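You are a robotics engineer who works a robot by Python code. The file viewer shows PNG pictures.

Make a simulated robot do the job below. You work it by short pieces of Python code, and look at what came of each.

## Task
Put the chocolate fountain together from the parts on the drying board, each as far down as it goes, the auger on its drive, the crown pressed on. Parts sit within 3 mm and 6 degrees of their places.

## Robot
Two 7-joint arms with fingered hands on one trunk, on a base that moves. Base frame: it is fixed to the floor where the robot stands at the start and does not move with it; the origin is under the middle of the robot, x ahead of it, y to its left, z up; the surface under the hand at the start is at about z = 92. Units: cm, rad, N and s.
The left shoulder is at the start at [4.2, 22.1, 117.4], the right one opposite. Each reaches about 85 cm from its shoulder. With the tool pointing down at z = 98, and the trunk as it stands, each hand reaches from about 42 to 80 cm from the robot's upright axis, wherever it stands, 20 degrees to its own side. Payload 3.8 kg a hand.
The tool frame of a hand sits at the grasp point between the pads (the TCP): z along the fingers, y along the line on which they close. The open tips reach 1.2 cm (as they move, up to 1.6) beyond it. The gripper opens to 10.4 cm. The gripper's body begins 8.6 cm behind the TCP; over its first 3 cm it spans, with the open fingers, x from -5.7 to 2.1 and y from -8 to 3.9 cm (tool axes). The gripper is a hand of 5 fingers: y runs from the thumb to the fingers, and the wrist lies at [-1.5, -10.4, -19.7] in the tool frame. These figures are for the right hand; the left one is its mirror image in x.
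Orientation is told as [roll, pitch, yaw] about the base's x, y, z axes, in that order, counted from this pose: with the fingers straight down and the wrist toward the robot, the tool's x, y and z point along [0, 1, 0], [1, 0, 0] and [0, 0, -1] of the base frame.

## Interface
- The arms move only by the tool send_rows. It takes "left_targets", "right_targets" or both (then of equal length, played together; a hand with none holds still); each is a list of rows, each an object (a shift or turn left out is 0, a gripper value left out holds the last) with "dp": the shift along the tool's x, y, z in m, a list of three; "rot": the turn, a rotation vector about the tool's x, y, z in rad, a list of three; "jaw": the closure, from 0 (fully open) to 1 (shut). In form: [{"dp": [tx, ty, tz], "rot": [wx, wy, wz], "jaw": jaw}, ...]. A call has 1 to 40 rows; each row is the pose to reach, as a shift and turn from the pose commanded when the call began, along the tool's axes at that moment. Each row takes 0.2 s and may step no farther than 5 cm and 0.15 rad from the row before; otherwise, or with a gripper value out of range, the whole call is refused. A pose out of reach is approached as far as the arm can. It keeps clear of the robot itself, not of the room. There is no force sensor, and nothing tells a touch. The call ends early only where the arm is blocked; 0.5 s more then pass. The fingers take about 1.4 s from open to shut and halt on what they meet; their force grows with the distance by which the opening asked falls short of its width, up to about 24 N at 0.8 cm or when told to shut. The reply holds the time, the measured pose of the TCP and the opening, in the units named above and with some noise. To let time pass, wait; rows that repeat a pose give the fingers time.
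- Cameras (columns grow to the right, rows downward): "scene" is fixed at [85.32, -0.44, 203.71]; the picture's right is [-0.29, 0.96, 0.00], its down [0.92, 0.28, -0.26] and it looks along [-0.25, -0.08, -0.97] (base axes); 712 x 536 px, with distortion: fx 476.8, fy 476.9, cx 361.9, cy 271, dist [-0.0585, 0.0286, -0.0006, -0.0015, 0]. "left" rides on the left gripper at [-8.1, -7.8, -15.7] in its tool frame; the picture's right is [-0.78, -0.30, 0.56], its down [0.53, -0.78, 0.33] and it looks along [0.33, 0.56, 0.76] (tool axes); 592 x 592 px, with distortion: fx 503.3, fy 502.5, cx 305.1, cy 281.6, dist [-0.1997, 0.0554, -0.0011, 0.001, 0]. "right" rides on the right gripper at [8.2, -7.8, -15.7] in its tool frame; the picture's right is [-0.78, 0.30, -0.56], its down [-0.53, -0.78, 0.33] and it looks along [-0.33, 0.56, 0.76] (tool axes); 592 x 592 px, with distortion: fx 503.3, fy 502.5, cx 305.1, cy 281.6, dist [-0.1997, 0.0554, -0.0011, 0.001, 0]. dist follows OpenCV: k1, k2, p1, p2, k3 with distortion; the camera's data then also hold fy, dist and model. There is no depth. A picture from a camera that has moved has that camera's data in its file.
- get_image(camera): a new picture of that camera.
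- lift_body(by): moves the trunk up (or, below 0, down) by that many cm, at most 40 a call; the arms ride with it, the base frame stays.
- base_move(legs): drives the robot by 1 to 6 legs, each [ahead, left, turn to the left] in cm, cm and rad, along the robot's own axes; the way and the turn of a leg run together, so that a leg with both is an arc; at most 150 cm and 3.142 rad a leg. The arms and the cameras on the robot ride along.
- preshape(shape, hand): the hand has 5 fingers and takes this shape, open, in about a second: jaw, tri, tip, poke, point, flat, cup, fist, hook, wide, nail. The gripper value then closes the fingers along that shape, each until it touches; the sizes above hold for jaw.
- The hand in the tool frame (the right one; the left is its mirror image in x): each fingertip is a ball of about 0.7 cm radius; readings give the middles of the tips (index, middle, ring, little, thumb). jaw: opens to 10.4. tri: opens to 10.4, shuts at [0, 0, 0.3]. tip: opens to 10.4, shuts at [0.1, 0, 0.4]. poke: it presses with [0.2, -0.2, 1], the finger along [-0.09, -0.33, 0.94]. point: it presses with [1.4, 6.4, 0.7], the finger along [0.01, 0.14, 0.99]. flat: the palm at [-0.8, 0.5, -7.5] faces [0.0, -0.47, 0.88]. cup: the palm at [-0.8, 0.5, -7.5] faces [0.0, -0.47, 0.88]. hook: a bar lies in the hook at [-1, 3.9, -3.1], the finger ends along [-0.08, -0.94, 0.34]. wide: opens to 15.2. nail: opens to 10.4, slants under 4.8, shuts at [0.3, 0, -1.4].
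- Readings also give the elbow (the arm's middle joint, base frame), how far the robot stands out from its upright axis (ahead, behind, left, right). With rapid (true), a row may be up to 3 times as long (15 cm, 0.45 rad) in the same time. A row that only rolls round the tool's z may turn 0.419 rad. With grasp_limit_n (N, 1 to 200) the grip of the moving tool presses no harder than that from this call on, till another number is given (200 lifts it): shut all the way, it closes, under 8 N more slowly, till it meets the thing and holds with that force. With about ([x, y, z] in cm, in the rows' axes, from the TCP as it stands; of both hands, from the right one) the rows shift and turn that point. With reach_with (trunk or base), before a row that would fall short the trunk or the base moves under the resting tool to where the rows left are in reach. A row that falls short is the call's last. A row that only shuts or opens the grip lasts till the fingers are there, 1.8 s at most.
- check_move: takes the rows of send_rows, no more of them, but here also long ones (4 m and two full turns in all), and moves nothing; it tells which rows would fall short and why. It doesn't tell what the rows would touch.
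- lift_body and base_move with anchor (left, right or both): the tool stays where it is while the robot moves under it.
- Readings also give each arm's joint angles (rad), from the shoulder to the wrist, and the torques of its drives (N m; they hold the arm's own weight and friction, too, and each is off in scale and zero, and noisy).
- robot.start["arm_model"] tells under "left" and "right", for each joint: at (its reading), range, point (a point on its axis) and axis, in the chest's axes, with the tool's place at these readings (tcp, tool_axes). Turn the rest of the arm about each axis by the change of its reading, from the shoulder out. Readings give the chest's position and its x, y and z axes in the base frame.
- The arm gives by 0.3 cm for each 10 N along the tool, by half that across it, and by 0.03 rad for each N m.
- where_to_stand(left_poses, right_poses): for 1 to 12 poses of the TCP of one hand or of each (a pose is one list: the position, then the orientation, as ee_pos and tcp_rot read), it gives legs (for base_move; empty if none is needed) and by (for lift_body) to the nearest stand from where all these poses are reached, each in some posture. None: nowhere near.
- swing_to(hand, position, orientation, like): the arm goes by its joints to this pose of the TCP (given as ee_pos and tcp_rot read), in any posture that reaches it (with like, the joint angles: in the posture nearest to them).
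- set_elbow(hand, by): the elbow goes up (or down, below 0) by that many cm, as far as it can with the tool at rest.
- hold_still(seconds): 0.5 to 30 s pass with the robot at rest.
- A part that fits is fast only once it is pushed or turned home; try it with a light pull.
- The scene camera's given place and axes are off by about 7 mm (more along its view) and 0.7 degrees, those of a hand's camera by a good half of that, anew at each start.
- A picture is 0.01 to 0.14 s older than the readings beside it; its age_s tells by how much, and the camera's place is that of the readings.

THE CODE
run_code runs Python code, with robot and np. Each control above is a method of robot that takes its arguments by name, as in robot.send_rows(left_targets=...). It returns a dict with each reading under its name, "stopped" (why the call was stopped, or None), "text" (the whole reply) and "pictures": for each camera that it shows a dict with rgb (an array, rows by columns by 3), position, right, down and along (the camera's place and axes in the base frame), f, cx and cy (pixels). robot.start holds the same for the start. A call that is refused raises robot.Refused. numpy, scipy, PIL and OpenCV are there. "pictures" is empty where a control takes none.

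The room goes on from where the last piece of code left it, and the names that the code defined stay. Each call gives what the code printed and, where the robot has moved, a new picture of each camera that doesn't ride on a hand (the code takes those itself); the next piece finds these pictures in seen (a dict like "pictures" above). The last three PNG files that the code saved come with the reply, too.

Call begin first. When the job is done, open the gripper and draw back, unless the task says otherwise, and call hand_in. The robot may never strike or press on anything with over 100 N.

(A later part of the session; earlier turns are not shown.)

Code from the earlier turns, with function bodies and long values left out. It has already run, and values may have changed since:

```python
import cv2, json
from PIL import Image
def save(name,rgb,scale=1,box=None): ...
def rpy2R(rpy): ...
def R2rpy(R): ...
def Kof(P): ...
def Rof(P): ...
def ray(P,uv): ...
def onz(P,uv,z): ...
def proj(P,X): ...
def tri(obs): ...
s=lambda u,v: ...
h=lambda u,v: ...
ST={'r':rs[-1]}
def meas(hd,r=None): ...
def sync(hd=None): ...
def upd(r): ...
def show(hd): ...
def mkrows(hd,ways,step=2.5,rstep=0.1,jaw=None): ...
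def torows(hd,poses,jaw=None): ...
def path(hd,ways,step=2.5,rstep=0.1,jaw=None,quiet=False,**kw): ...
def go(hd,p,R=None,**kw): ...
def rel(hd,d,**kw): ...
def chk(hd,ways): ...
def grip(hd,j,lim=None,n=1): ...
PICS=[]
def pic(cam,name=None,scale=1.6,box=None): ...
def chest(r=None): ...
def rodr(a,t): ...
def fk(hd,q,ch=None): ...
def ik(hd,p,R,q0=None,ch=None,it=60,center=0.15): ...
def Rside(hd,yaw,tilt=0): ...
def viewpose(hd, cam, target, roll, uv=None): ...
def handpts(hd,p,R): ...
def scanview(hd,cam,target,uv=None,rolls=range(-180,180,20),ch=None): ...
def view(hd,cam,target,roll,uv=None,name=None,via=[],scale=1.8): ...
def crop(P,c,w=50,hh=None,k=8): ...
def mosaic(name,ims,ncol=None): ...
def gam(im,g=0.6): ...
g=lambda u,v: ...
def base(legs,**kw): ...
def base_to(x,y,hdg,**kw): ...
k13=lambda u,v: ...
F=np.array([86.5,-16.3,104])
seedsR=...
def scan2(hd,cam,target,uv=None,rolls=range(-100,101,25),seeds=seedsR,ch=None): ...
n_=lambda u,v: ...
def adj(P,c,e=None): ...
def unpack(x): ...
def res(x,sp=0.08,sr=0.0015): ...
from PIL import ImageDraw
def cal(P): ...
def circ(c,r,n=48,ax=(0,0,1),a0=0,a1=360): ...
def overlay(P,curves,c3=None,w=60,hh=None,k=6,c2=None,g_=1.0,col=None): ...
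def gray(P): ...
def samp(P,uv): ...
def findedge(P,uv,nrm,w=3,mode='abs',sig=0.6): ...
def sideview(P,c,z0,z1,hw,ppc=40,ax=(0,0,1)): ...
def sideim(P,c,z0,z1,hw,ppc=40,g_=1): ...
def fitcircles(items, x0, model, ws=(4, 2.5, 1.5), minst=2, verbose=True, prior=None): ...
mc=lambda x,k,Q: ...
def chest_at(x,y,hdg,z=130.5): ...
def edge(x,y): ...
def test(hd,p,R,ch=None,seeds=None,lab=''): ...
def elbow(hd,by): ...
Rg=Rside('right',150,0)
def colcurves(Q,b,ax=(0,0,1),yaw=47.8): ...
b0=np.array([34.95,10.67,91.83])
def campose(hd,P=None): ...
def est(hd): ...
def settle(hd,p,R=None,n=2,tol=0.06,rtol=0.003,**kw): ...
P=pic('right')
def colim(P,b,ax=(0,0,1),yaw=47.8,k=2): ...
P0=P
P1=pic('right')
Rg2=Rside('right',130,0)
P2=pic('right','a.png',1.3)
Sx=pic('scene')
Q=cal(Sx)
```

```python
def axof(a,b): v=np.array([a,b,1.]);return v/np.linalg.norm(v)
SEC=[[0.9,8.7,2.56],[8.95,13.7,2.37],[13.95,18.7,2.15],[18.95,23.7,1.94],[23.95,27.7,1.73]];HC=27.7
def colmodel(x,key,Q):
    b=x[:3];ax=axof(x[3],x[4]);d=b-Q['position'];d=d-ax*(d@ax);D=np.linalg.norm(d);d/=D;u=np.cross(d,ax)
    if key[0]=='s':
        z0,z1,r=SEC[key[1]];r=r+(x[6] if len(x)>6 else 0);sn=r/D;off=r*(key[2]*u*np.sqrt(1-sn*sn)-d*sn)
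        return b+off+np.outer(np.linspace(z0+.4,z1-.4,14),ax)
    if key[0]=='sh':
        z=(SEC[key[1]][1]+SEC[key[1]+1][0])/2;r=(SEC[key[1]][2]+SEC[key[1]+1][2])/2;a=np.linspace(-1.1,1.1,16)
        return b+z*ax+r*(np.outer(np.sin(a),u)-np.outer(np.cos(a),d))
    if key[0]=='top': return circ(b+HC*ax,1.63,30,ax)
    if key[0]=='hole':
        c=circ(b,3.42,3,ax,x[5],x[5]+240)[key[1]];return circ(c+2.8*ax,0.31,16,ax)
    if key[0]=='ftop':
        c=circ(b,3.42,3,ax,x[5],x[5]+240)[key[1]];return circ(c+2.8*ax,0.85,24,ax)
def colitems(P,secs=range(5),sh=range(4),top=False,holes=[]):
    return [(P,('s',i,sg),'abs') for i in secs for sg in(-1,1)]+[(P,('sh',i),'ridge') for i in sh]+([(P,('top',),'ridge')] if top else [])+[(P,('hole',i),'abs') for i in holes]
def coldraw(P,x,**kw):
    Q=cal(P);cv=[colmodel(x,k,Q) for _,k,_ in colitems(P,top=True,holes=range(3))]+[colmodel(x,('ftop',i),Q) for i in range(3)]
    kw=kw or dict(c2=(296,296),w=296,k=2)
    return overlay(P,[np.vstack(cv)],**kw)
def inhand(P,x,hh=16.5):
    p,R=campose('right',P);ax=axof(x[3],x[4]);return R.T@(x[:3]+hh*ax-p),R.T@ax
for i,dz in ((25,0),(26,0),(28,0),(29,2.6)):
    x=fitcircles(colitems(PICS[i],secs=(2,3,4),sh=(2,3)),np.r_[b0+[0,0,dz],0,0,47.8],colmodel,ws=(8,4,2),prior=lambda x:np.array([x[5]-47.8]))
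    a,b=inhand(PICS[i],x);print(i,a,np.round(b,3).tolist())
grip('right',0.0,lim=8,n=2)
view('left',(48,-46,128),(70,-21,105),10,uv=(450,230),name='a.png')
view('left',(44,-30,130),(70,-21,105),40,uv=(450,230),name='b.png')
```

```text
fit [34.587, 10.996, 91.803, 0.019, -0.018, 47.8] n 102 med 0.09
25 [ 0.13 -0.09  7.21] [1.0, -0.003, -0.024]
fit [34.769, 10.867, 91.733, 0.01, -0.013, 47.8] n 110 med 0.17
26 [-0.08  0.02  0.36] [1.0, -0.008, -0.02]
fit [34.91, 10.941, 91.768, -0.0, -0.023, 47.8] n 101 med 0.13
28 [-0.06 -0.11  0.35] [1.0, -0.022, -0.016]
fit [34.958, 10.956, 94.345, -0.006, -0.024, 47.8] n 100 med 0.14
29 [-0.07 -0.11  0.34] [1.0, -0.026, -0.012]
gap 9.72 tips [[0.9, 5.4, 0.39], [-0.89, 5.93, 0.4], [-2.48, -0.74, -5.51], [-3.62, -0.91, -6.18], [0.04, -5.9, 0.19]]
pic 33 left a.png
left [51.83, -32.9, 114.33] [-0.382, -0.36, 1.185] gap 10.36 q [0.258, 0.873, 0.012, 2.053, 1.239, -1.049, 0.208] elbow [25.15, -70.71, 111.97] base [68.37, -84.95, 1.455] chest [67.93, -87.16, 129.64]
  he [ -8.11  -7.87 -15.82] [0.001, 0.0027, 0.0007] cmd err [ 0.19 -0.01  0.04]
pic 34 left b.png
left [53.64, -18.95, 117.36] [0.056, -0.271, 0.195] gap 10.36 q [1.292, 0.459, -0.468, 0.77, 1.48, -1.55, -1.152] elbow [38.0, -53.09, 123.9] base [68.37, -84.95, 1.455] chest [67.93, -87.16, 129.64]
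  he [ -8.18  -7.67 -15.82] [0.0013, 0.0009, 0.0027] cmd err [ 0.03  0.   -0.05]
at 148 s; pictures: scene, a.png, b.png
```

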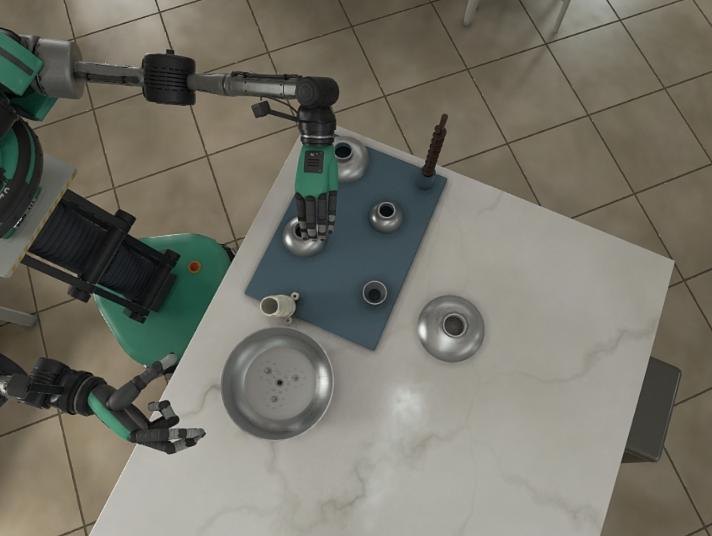

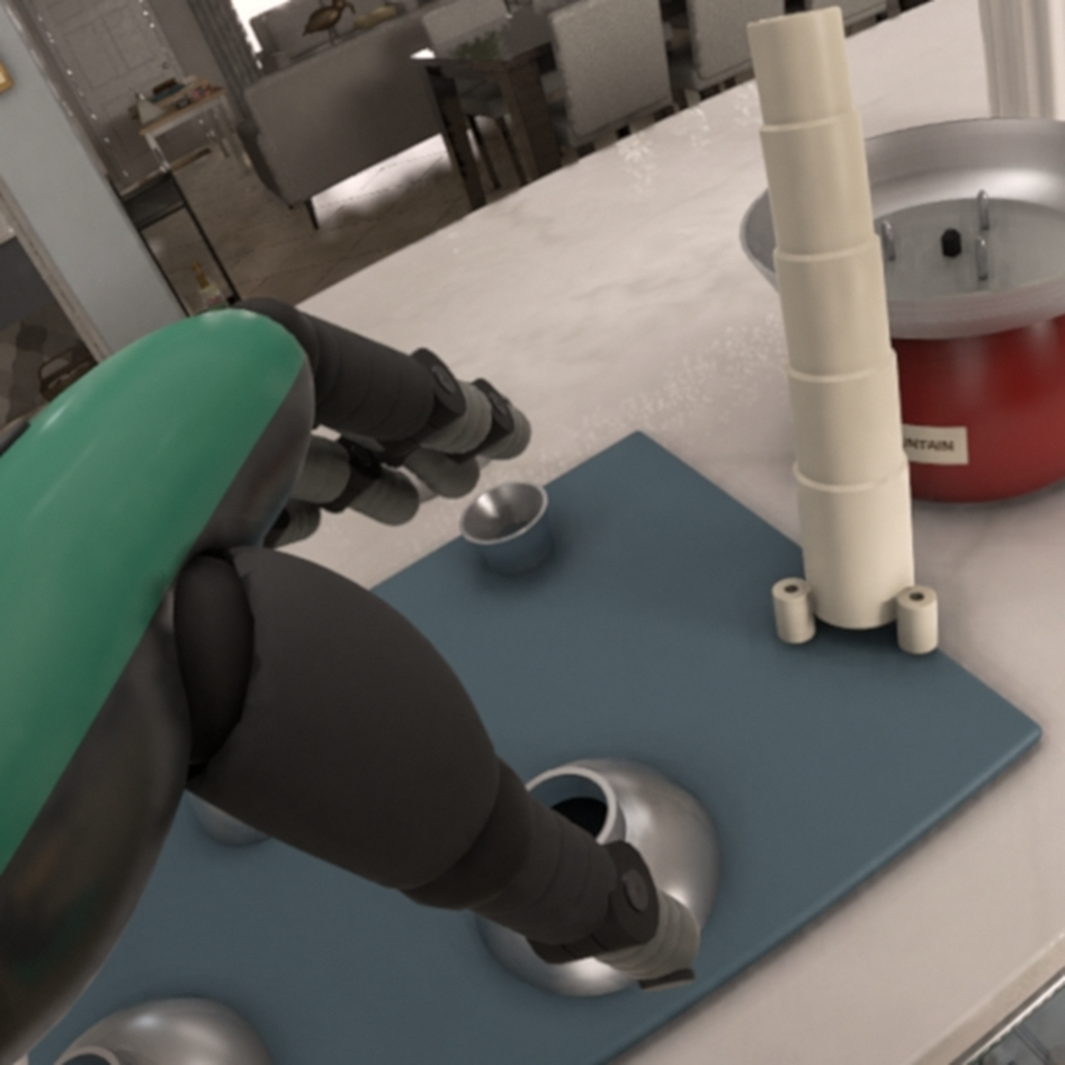

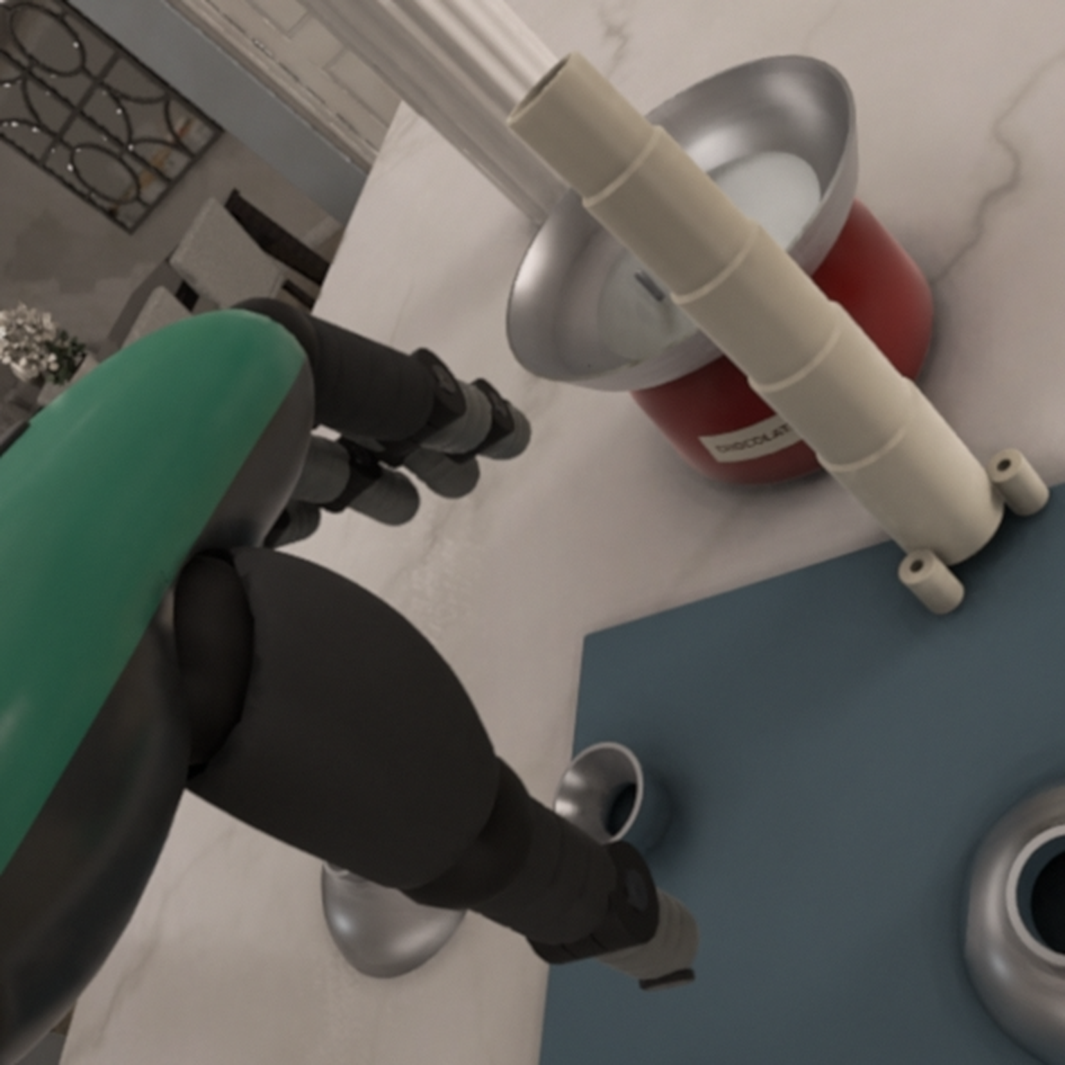

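```python
Sx=PICS[31]
f1,e1=tri([(cal(PICS[33]),g(792,588)),(cal(PICS[34]),g(918,565)),(cal(PICS[32]),h(765,574)),(cal(Sx),(294.4,295.6))])
f2,e2=tri([(cal(PICS[33]),g(917,596)),(cal(PICS[34]),g(1003,465)),(cal(PICS[32]),h(838,586))])
tp,e3=tri([(cal(PICS[34]),g(544,90)),(cal(PICS[32]),h(798,304)),(cal(Sx),(269.4,306.3))])
f3=onz(cal(Sx),(287.3,320.2),94.6)
print(f1,e1,f2,e2,f3,tp,e3)
cf=(f1+f2+f3)/3;ax=(tp-cf)/np.linalg.norm(tp-cf);bb=cf-2.8*ax
x0=np.r_[bb,ax[0]/ax[2],ax[1]/ax[2],np.degrees(np.arctan2(*(f1-cf)[[1,0]]))]
print(x0)
its=colitems(PICS[33],holes=[0,1])+colitems(PICS[34],top=True,holes=[0,1])+colitems(PICS[32],top=True,holes=[0,1])
xc=fitcircles(its,x0,colmodel,ws=(3,2,1.5))
mosaic('a.png',[coldraw(PICS[33],xc,c2=(470,190),w=110,hh=190,k=3),coldraw(PICS[34],xc,c2=(430,190),w=160,hh=190,k=3)])
print(np.degrees(np.arccos(axof(xc[3],xc[4])[2])))
```

```text
[ 67.06 -21.1   95.95] [0.08, 0.07, 0.13, 0.03] [ 70.26 -26.05  95.81] [0.04, 0.02, 0.04] [ 72.81 -21.03  94.6 ] [ 74.35 -20.15 119.79] [0.07, 0.08, 0.02]
[ 69.56 -23.02  92.71   0.18   0.11 151.36]
fit [69.588, -22.991, 92.826, 0.168, 0.1, 151.102] n 684 med 0.42
11.059826243518955
at 148 s; pictures: a.png
```

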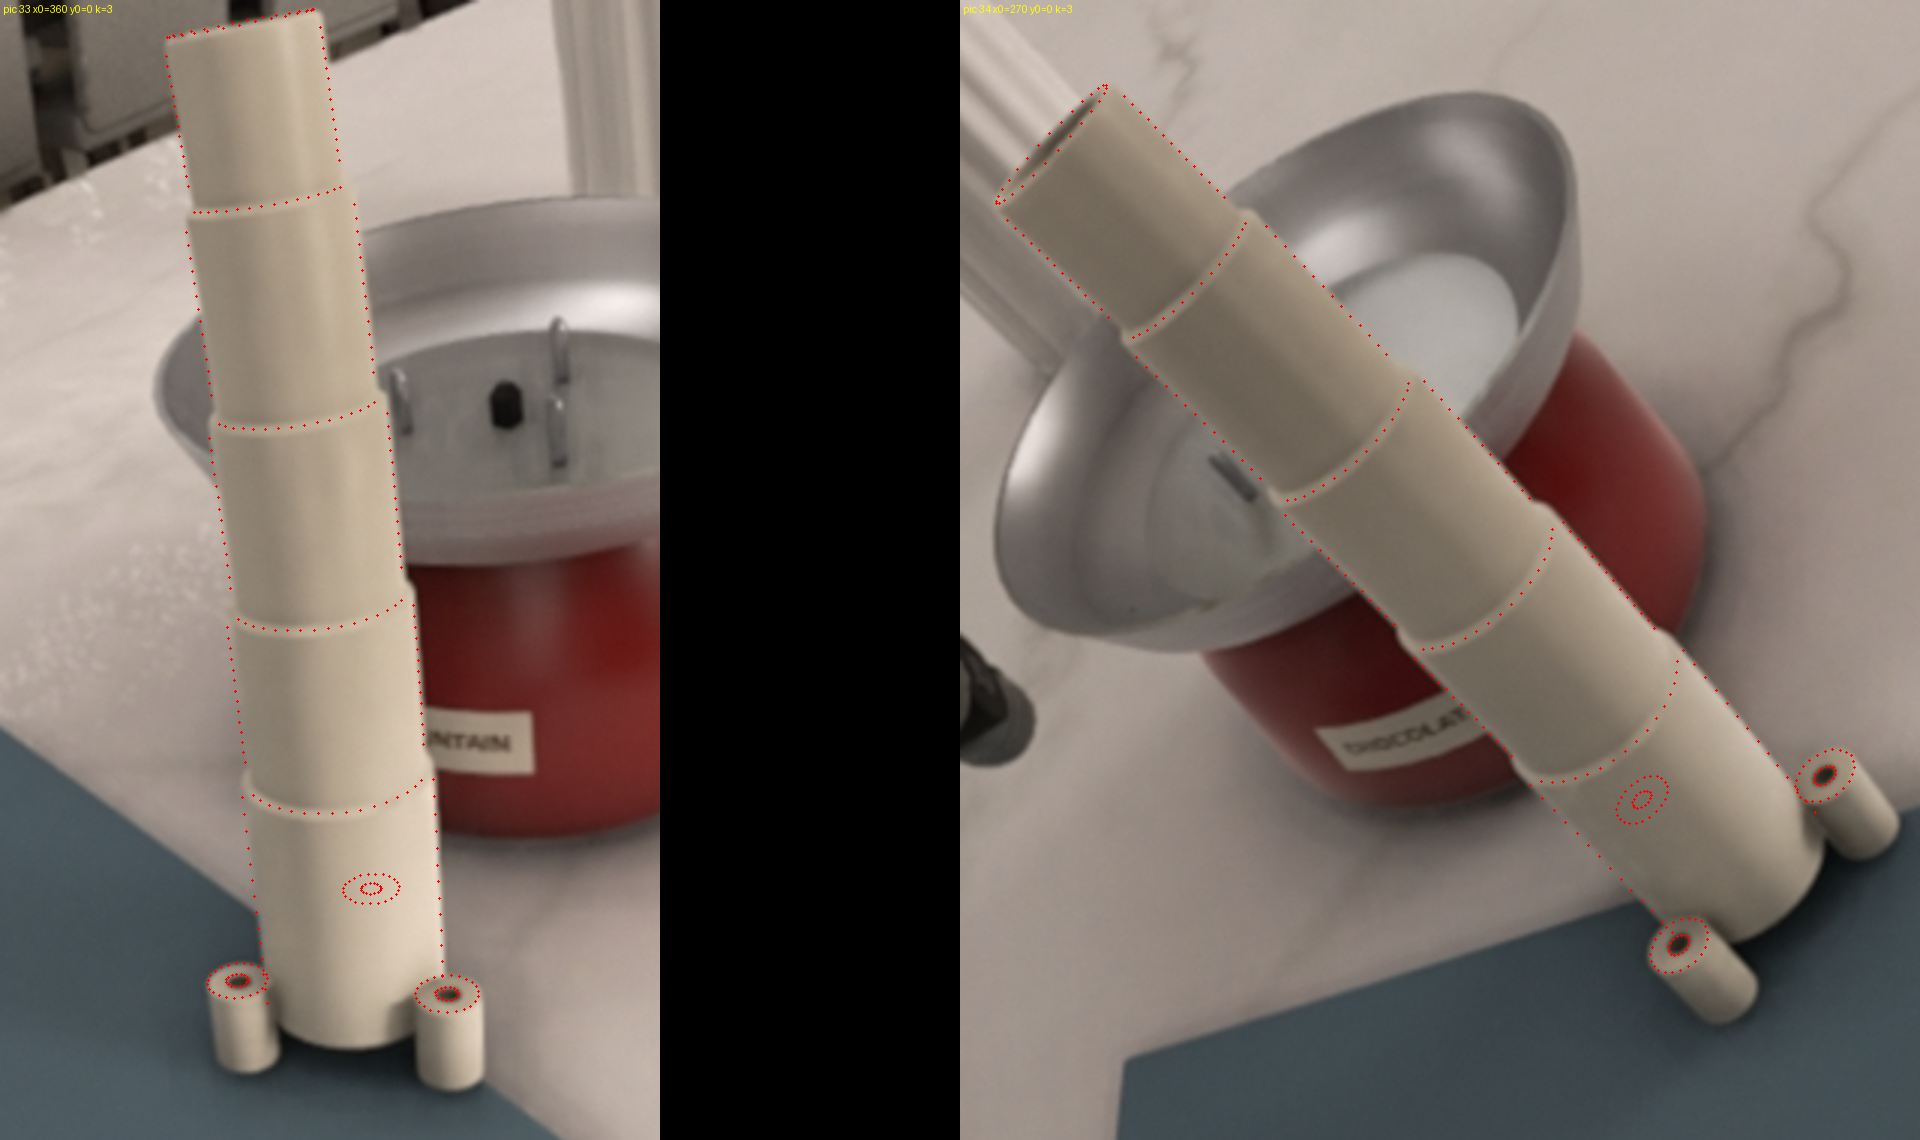

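```python
def planeview(P,o,eu,ev,ur,vr,ppc=30,grid=True,g_=0.7):
    Q=cal(P);us=np.arange(ur[0],ur[1],1/ppc);vs=np.arange(vr[1],vr[0],-1/ppc)
    X=o+us[None,:,None]*eu+vs[:,None,None]*ev
    uv=proj(Q,X.reshape(-1,3)).reshape(len(vs),len(us),2)
    im=gam(Image.fromarray(cv2.remap(np.asarray(P['rgb']),uv[...,0].astype(np.float32),uv[...,1].astype(np.float32),cv2.INTER_CUBIC)),g_);d=ImageDraw.Draw(im)
    if grid:
        for u in range(int(np.ceil(ur[0])),int(ur[1])+1):
            for v in range(int(np.ceil(vr[0])),int(vr[1])+1):
                x,y=(u-ur[0])*ppc,(vr[1]-v)*ppc;d.ellipse([x-1,y-1,x+1,y+1],fill='cyan' if u==0 or v==0 else 'red')
    return im
go('right',(88,-12,136),Rside('right',110,0))
ims=[]
for sh in ('jaw',):
    upd(robot.preshape(shape=sh,hand='right'))
    for j in (0.3,0.5,0.6,0.7,0.8,1.0):
        grip('right',j,lim=8,n=2);P=pic('scene');p,R=meas('right')
        ims.append(planeview(P,p+0.4*R[:,0],R[:,1],R[:,2],(-8,8),(-12,3)))
grip('right',0.2)
mosaic('a.png',ims,3)
```

```text
right [87.91, -12.08, 136.07] [1.569, -0.004, 0.347] gap 9.73 q [1.061, 0.129, -0.511, 1.353, -0.384, -0.951, 2.321] elbow [95.84, -59.79, 117.18] base [68.37, -84.95, 1.455] chest [67.95, -87.17, 129.58]
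   err [-0.09 -0.08  0.07] [-0.0, -0.004, -0.002]
gap 7.17 tips [[0.55, 4.32, 0.39], [-1.11, 4.41, 0.4], [-2.85, 4.51, -0.07], [-4.26, 4.59, -1.4], [-0.02, -4.4, 0.29]]
gap 5.16 tips [[0.59, 3.24, 0.39], [-1.12, 3.31, 0.43], [-2.63, 3.37, -0.06], [-4.38, 3.6, -1.21], [0.11, -3.36, 0.26]]
gap 4.07 tips [[0.54, 2.71, 0.38], [-1.11, 2.82, 0.43], [-2.73, 2.83, -0.02], [-4.35, 2.99, -1.16], [-0.03, -2.76, 0.28]]
gap 3.14 tips [[0.57, 2.2, 0.43], [-1.04, 2.34, 0.42], [-2.63, 2.24, -0.02], [-4.32, 2.56, -1.19], [0.01, -2.32, 0.19]]
gap 1.93 tips [[0.56, 1.7, 0.47], [-1.04, 1.7, 0.41], [-2.65, 1.79, -0.03], [-4.32, 2.08, -1.26], [0.03, -1.83, 0.29]]
gap 0.01 tips [[0.66, 0.64, 0.46], [-0.99, 0.38, 0.43], [-2.71, 0.44, 0.0], [-4.33, 0.63, -1.21], [-0.09, -0.33, 0.18]]
gap 8.48 tips [[0.6, 4.83, 0.42], [-1.14, 4.89, 0.39], [-2.69, 4.94, -0.05], [-4.18, 4.75, -1.48], [0.03, -4.98, 0.33]]
at 161 s; pictures: scene, a.png
```

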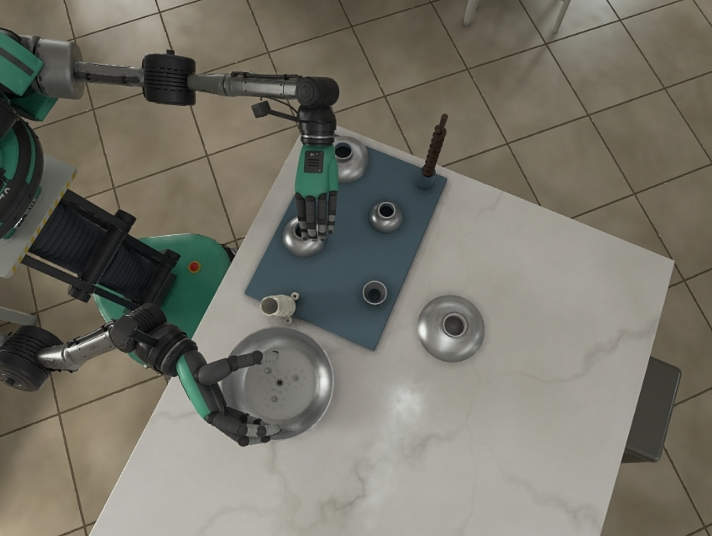

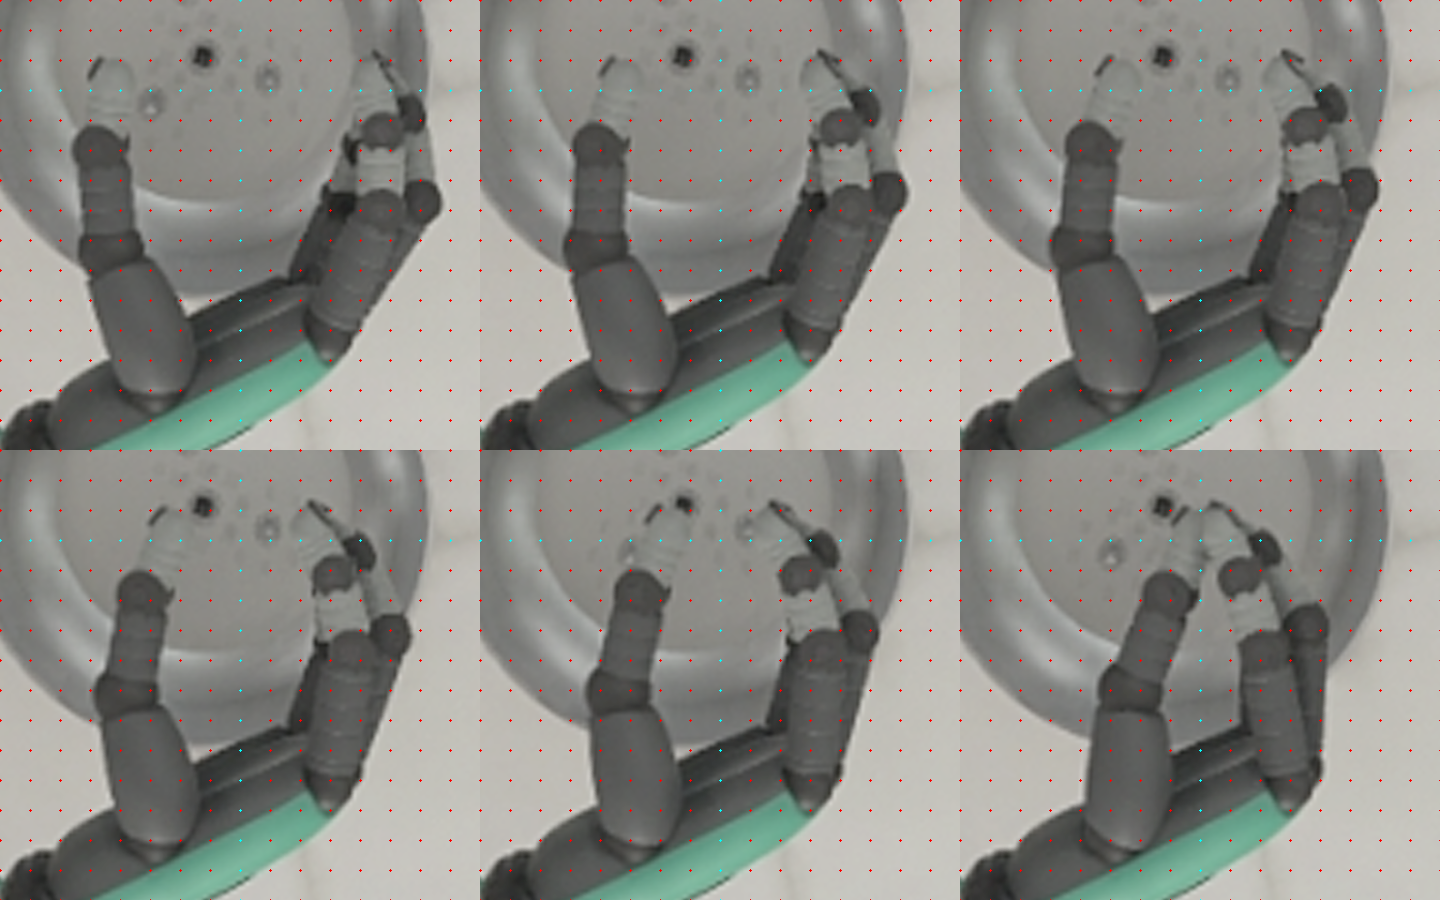

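```python
axc=axof(xc[3],xc[4]);bc=xc[:3].copy()
def Raxis(hd,ax,psi):
    z=np.array([np.cos(np.radians(psi)),np.sin(np.radians(psi)),0]);z-=ax*(z@ax);z/=np.linalg.norm(z);x=ax if hd=='right' else -ax
    return np.array([x,np.cross(z,x),z]).T
FC=np.array([86.58,-16.72,103.13])
for bx,by in [(80,-83),(86,-84)]:
  ch=chest_at(bx,by,1.451,129.6)
  for psi in (55,68):
    R=Raxis('left',axc,psi);p=bc+17.3*axc+3.8*R[:,2]
    test('left',p-11*R[:,2],R,ch,lab=f'{bx} psi {psi} pre');test('left',p,R,ch,lab=f'{bx} psi {psi} grasp')
    R=Rside('left',psi-28.4,0);test('left',FC+[0,0,17.3]+3.8*R[:,2],R,ch,lab='   place')
  scan2('right',(106,-28,121),FC+[0,0,2],uv=(150,220),rolls=(-75,-50,-25),seeds={'n':seedsR['nat']},ch=ch)
```

```text
80 psi 55 pre err 0.0 mg 0.36 q [-0.08  0.14 -0.19  2.15 -0.58 -0.69  2.03] elbow [ 54.84 -78.04 100.37] j6 [ 65.83 -49.34 112.19]
80 psi 55 grasp err 0.0 mg 0.42 q [ 0.23  0.02 -0.27  1.73 -0.76 -0.63  2.17] elbow [ 59.66 -69.68 101.56] j6 [ 71.91 -40.38 110.27]
   place err 0.0 mg 0.45 q [ 0.65  0.05 -0.44  1.46  0.01 -0.46  1.85] elbow [ 60.46 -59.24 107.48] j6 [ 77.02 -33.19 118.93]
80 psi 68 pre err 0.0 mg 0.43 q [-0.03  0.08 -0.37  2.08 -1.07 -0.91  2.35] elbow [ 57.05 -77.22 100.22] j6 [ 72.29 -50.17 111.19]
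80 psi 68 grasp err 0.0 mg 0.41 q [ 0.3   0.   -0.38  1.63 -1.11 -0.86  2.49] elbow [ 60.53 -68.04 102.19] j6 [ 76.19 -40.02 109.52]
   place err 0.0 mg 0.31 q [ 0.62 -0.09 -0.41  1.46 -0.53 -0.57  2.19] elbow [ 64.3  -60.68 106.99] j6 [ 80.97 -34.92 118.93]
86 psi 55 pre err 0.0 mg 0.36 q [-0.1   0.22 -0.03  2.15 -0.35 -0.62  1.92] elbow [ 58.08 -79.26 100.83] j6 [ 65.83 -49.34 112.19]
86 psi 55 grasp err 0.0 mg 0.48 q [ 0.21  0.08 -0.14  1.75 -0.55 -0.56  2.01] elbow [ 63.44 -70.95 101.45] j6 [ 71.91 -40.38 110.27]
   place err 0.0 mg 0.58 q [ 0.63  0.18 -0.39  1.51  0.24 -0.45  1.72] elbow [ 62.34 -60.31 107.39] j6 [ 77.02 -33.19 118.93]
86 psi 68 pre err 0.0 mg 0.39 q [-0.09  0.09 -0.18  2.12 -0.91 -0.76  2.24] elbow [ 62.26 -79.56 100.24] j6 [ 72.29 -50.17 111.19]
86 psi 68 grasp err 0.0 mg 0.41 q [ 0.25  0.01 -0.21  1.68 -1.01 -0.72  2.37] elbow [ 65.62 -70.21 101.71] j6 [ 76.18 -40.02 109.52]
   place err 0.0 mg 0.40 q [ 0.58 -0.   -0.32  1.54 -0.31 -0.54  2.01] elbow [ 67.37 -62.04 106.13] j6 [ 80.97 -34.92 118.93]
at 161 s; pictures: none, as the robot has not moved
```

```python
path('left',[((46,-30,124),None),((44,-38,124),Rside('left',60,20))])
p,R=viewpose('right',np.array([102,-36,126.]),F,-50,(150,220))
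go('right',(98,-32,132),R)
base_to(84,-81.5,1.451)
show('left');show('right')
Rl=Raxis('left',axc,60);pl_=bc+17.3*axc+3.8*Rl[:,2]+0.1*Rl[:,1]
print(pl_,chk('left',[(pl_-13*Rl[:,2]+[0,0,6],Rl),(pl_-12*Rl[:,2],Rl),(pl_,Rl)]))
```

```text
left [44.36, -36.31, 124.07] [-1.111, -0.28, 2.236] gap 10.36 q [-0.056, 0.442, 0.452, 2.512, 0.588, -1.101, 1.168] elbow [33.24, -78.63, 103.37] base [68.37, -84.95, 1.455] chest [67.91, -87.14, 129.57]
   err [0.36 1.69 0.07] [0.101, 0.285, -0.364]
right [97.89, -31.96, 131.96] [-0.216, -0.256, 2.522] gap 8.48 q [1.627, 0.997, -1.058, 1.47, 1.852, -1.241, -0.613] elbow [115.37, -70.82, 131.54] base [68.37, -84.95, 1.455] chest [67.93, -87.15, 129.57]
   err [-0.11  0.04 -0.04] [-0.0, -0.003, 0.006]
base [83.95, -81.4, 1.453] stands [62.4, 37.1, 42.7, 52.4]
left [60.0, -32.88, 123.97] [-1.113, -0.28, 2.234] gap 10.36 q [-0.058, 0.443, 0.45, 2.51, 0.59, -1.098, 1.171] elbow [48.34, -74.84, 103.46] base [83.95, -81.4, 1.453] chest [83.32, -83.73, 129.66]
right [113.31, -28.6, 131.93] [-0.215, -0.257, 2.518] gap 8.48 q [1.625, 0.997, -1.058, 1.468, 1.852, -1.237, -0.611] elbow [131.02, -67.53, 131.38] base [83.95, -81.4, 1.453] chest [83.32, -83.73, 129.66]
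[ 74.17 -17.97 109.18] left hand would fall short: row 1 (row 1: joint 4 at its end (1 is at the shoulder); short by 4.5 cm and 0.209 rad; another posture of the arm reaches the last pose; with reach_with the robot looks for a place from which the rows are in reach)
left fingertips at the last pose, as now bent (base frame): [[69.3, -14.7, 110.4], [68.9, -14.8, 108.8], [68.4, -15.2, 107.2], [67.5, -17.2, 106.0], [79.2, -20.7, 108.7]]
at 174 s; pictures: scene
```

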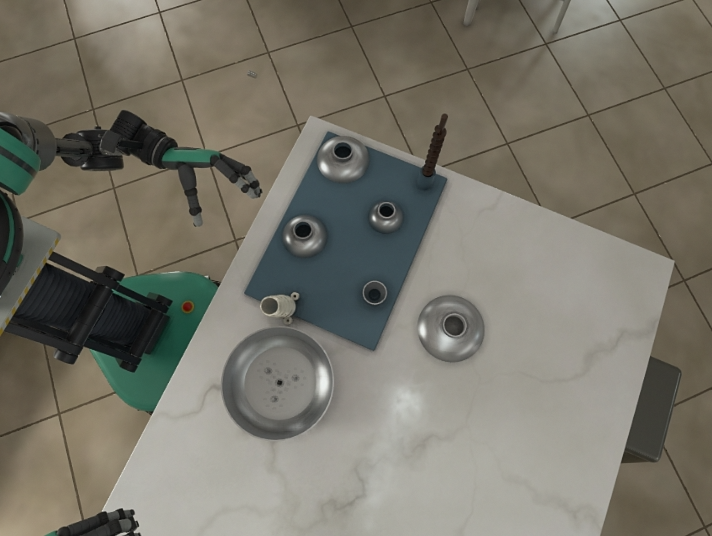

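```python
sync()
Rm_=Raxis('left',axc,40)
w=[((60,-29,116),Rside('left',45,22)),((63,-28.5,112),Rm_),(pl_-11.5*Rl[:,2],Rl)]
print(pl_-11.5*Rl[:,2],chk('left',w))
t=chk('left',w)
if 'every row' in t:
    path('left',w[:2],step=1.5,rstep=0.07)
    path('left',w[2:],step=1.5,rstep=0.07,jaw=0.15)
    upd(robot.hold_still(seconds=0.5))
    P=pic('left');coldraw(P,xc).save('a.png')
```

```text
[ 68.66 -27.88 111.1 ] every row is in reach
left fingertips at the last pose, as now bent (base frame): [[63.8, -24.7, 112.3], [63.5, -24.7, 110.7], [62.9, -25.2, 109.1], [62.0, -27.1, 107.9], [73.7, -30.6, 110.6]]
left [62.86, -28.51, 112.12] [-1.382, -0.033, 2.274] gap 10.36 q [-0.19, 0.213, 0.274, 2.231, 0.599, -0.644, 1.159] elbow [54.45, -79.55, 101.26] base [83.91, -81.41, 1.454] chest [83.27, -83.75, 129.66]
   err [-0.14 -0.01  0.12] [0.002, -0.0, 0.005]
left [68.42, -27.85, 111.33] [-1.405, -0.095, 2.621] gap 8.66 q [-0.15, 0.264, -0.195, 2.232, -0.705, -0.77, 2.231] elbow [54.55, -78.33, 101.07] base [83.92, -81.41, 1.454] chest [83.31, -83.74, 129.64]
   err [-0.24  0.03  0.23] [0.002, -0.001, 0.003]
at 180 s; pictures: scene, a.png
```

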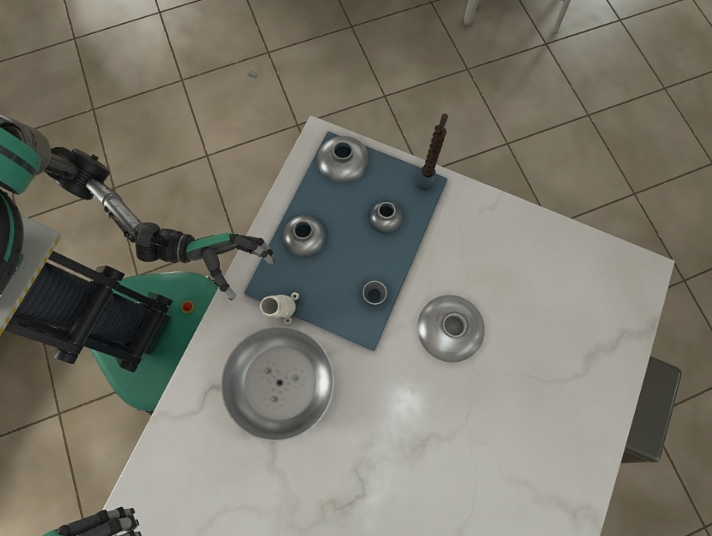

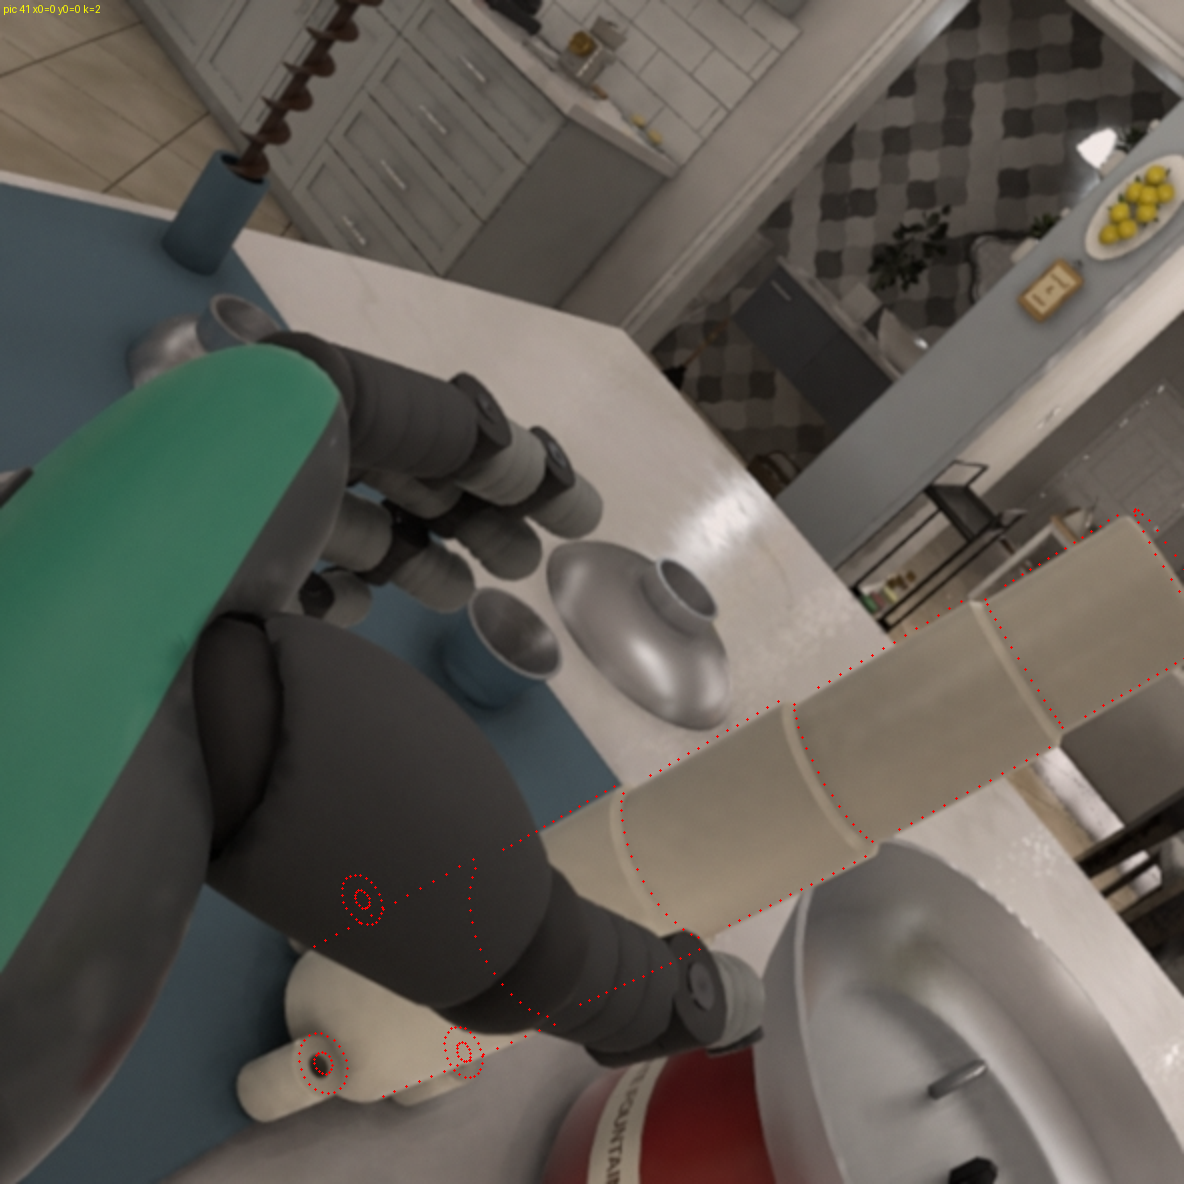

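```python
view('right',(101,-40,126),(76,-21,108),-30,uv=(150,220))
go('left',pl_-5*Rl[:,2]+[0.2,0,-0.1],Rl,step=1,jaw=0.25)
settle('left',pl_-5*Rl[:,2],Rl,n=1)
P=pic('left');coldraw(P,xc,c2=(296,296),w=296,k=1).save('a.png');pic('right','b.png',1.8)
```

```text
right [94.39, -25.31, 115.49] [0.059, -0.491, 2.466] gap 8.48 q [1.244, 0.78, -1.147, 1.587, 1.808, -0.686, -0.473] elbow [126.98, -63.05, 122.89] base [83.91, -81.41, 1.454] chest [83.38, -83.56, 129.55]
  he [  8.26  -7.89 -15.63] [-0.0002, 0.0032, -0.0025] cmd err [ 0.13 -0.04  0.07]
left [71.86, -22.26, 110.0] [-1.405, -0.095, 2.619] gap 7.71 q [0.07, 0.244, -0.304, 1.998, -0.764, -0.792, 2.316] elbow [56.12, -72.32, 100.97] base [83.91, -81.41, 1.454] chest [83.38, -83.57, 129.51]
   err [-0.12  0.02  0.09] [0.002, -0.001, 0.001]
settled left [ 71.78 -22.19 110.02] err [-0.    0.09  0.  ] [0.002, -0.001, 0.001]
pic 44 right b.png
at 186 s; pictures: scene, a.png, b.png
```

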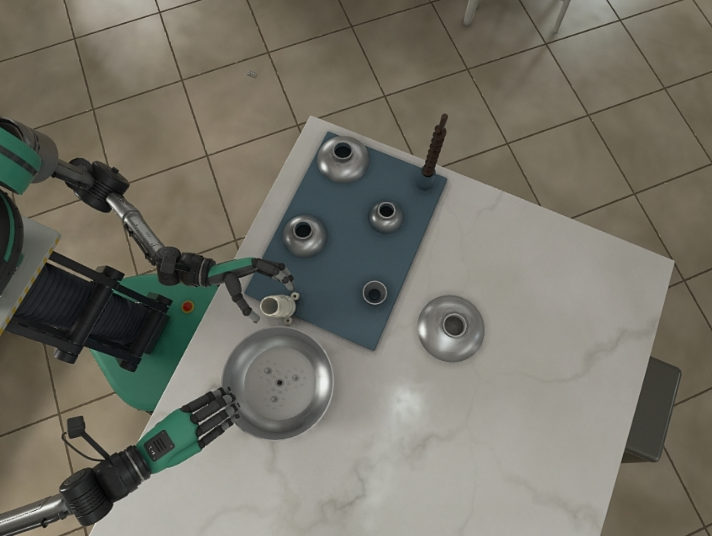

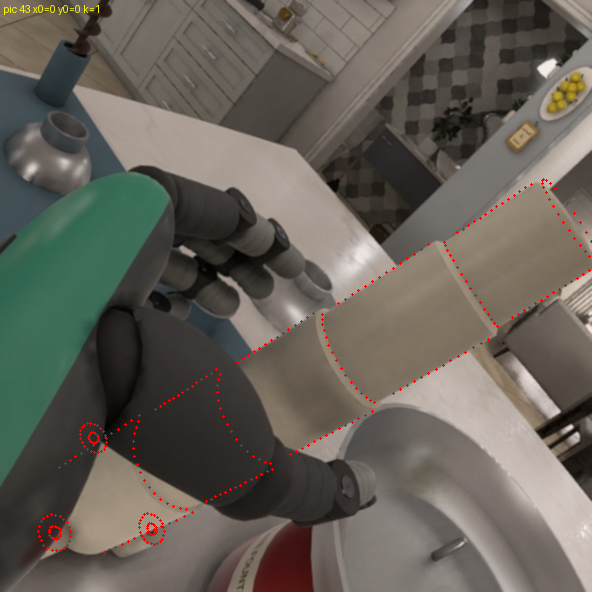

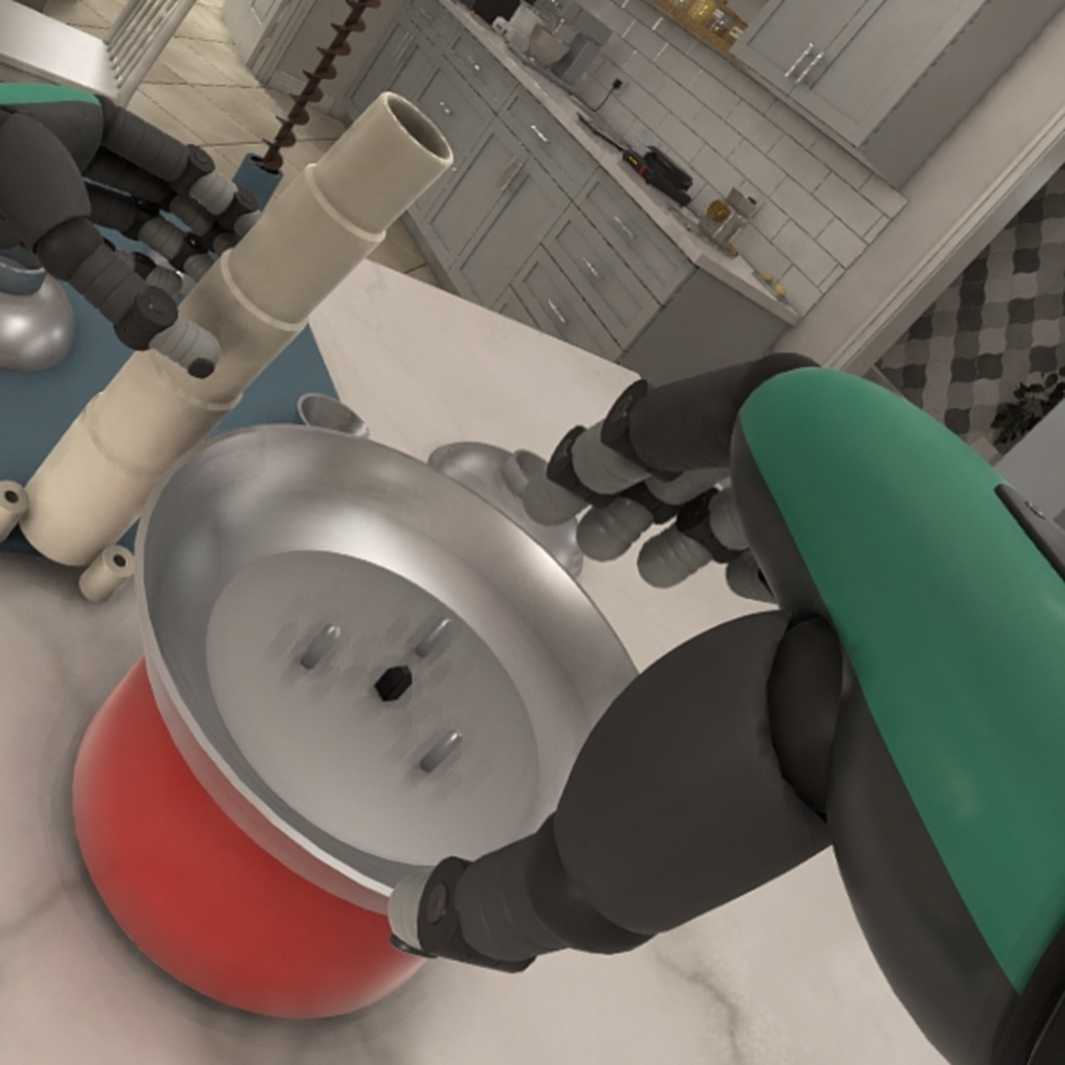

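```python
rel('left',4.7*Rl[:,2],step=0.8)
grip('left',0.6,lim=6)
P=pic('left');coldraw(P,xc,c2=(296,296),w=296,k=2).save('a.png');pic('right','b.png',3,(0,0,300,400))
```

```text
left [73.99, -18.26, 109.26] [-1.401, -0.1, 2.622] gap 7.71 q [0.227, 0.236, -0.377, 1.812, -0.798, -0.799, 2.398] elbow [56.93, -68.46, 101.99] base [83.91, -81.41, 1.454] chest [83.4, -83.54, 129.58]
   err [-0.11 -0.05  0.11] [0.003, 0.004, 0.005]
gap 3.98 tips [[-0.57, 2.71, 0.49], [1.03, 2.8, 0.38], [2.66, 2.87, 0.0], [4.2, 3.03, -1.2], [0.0, -2.64, 0.35]]
pic 46 right b.png
at 189 s; pictures: scene, a.png, b.png
```

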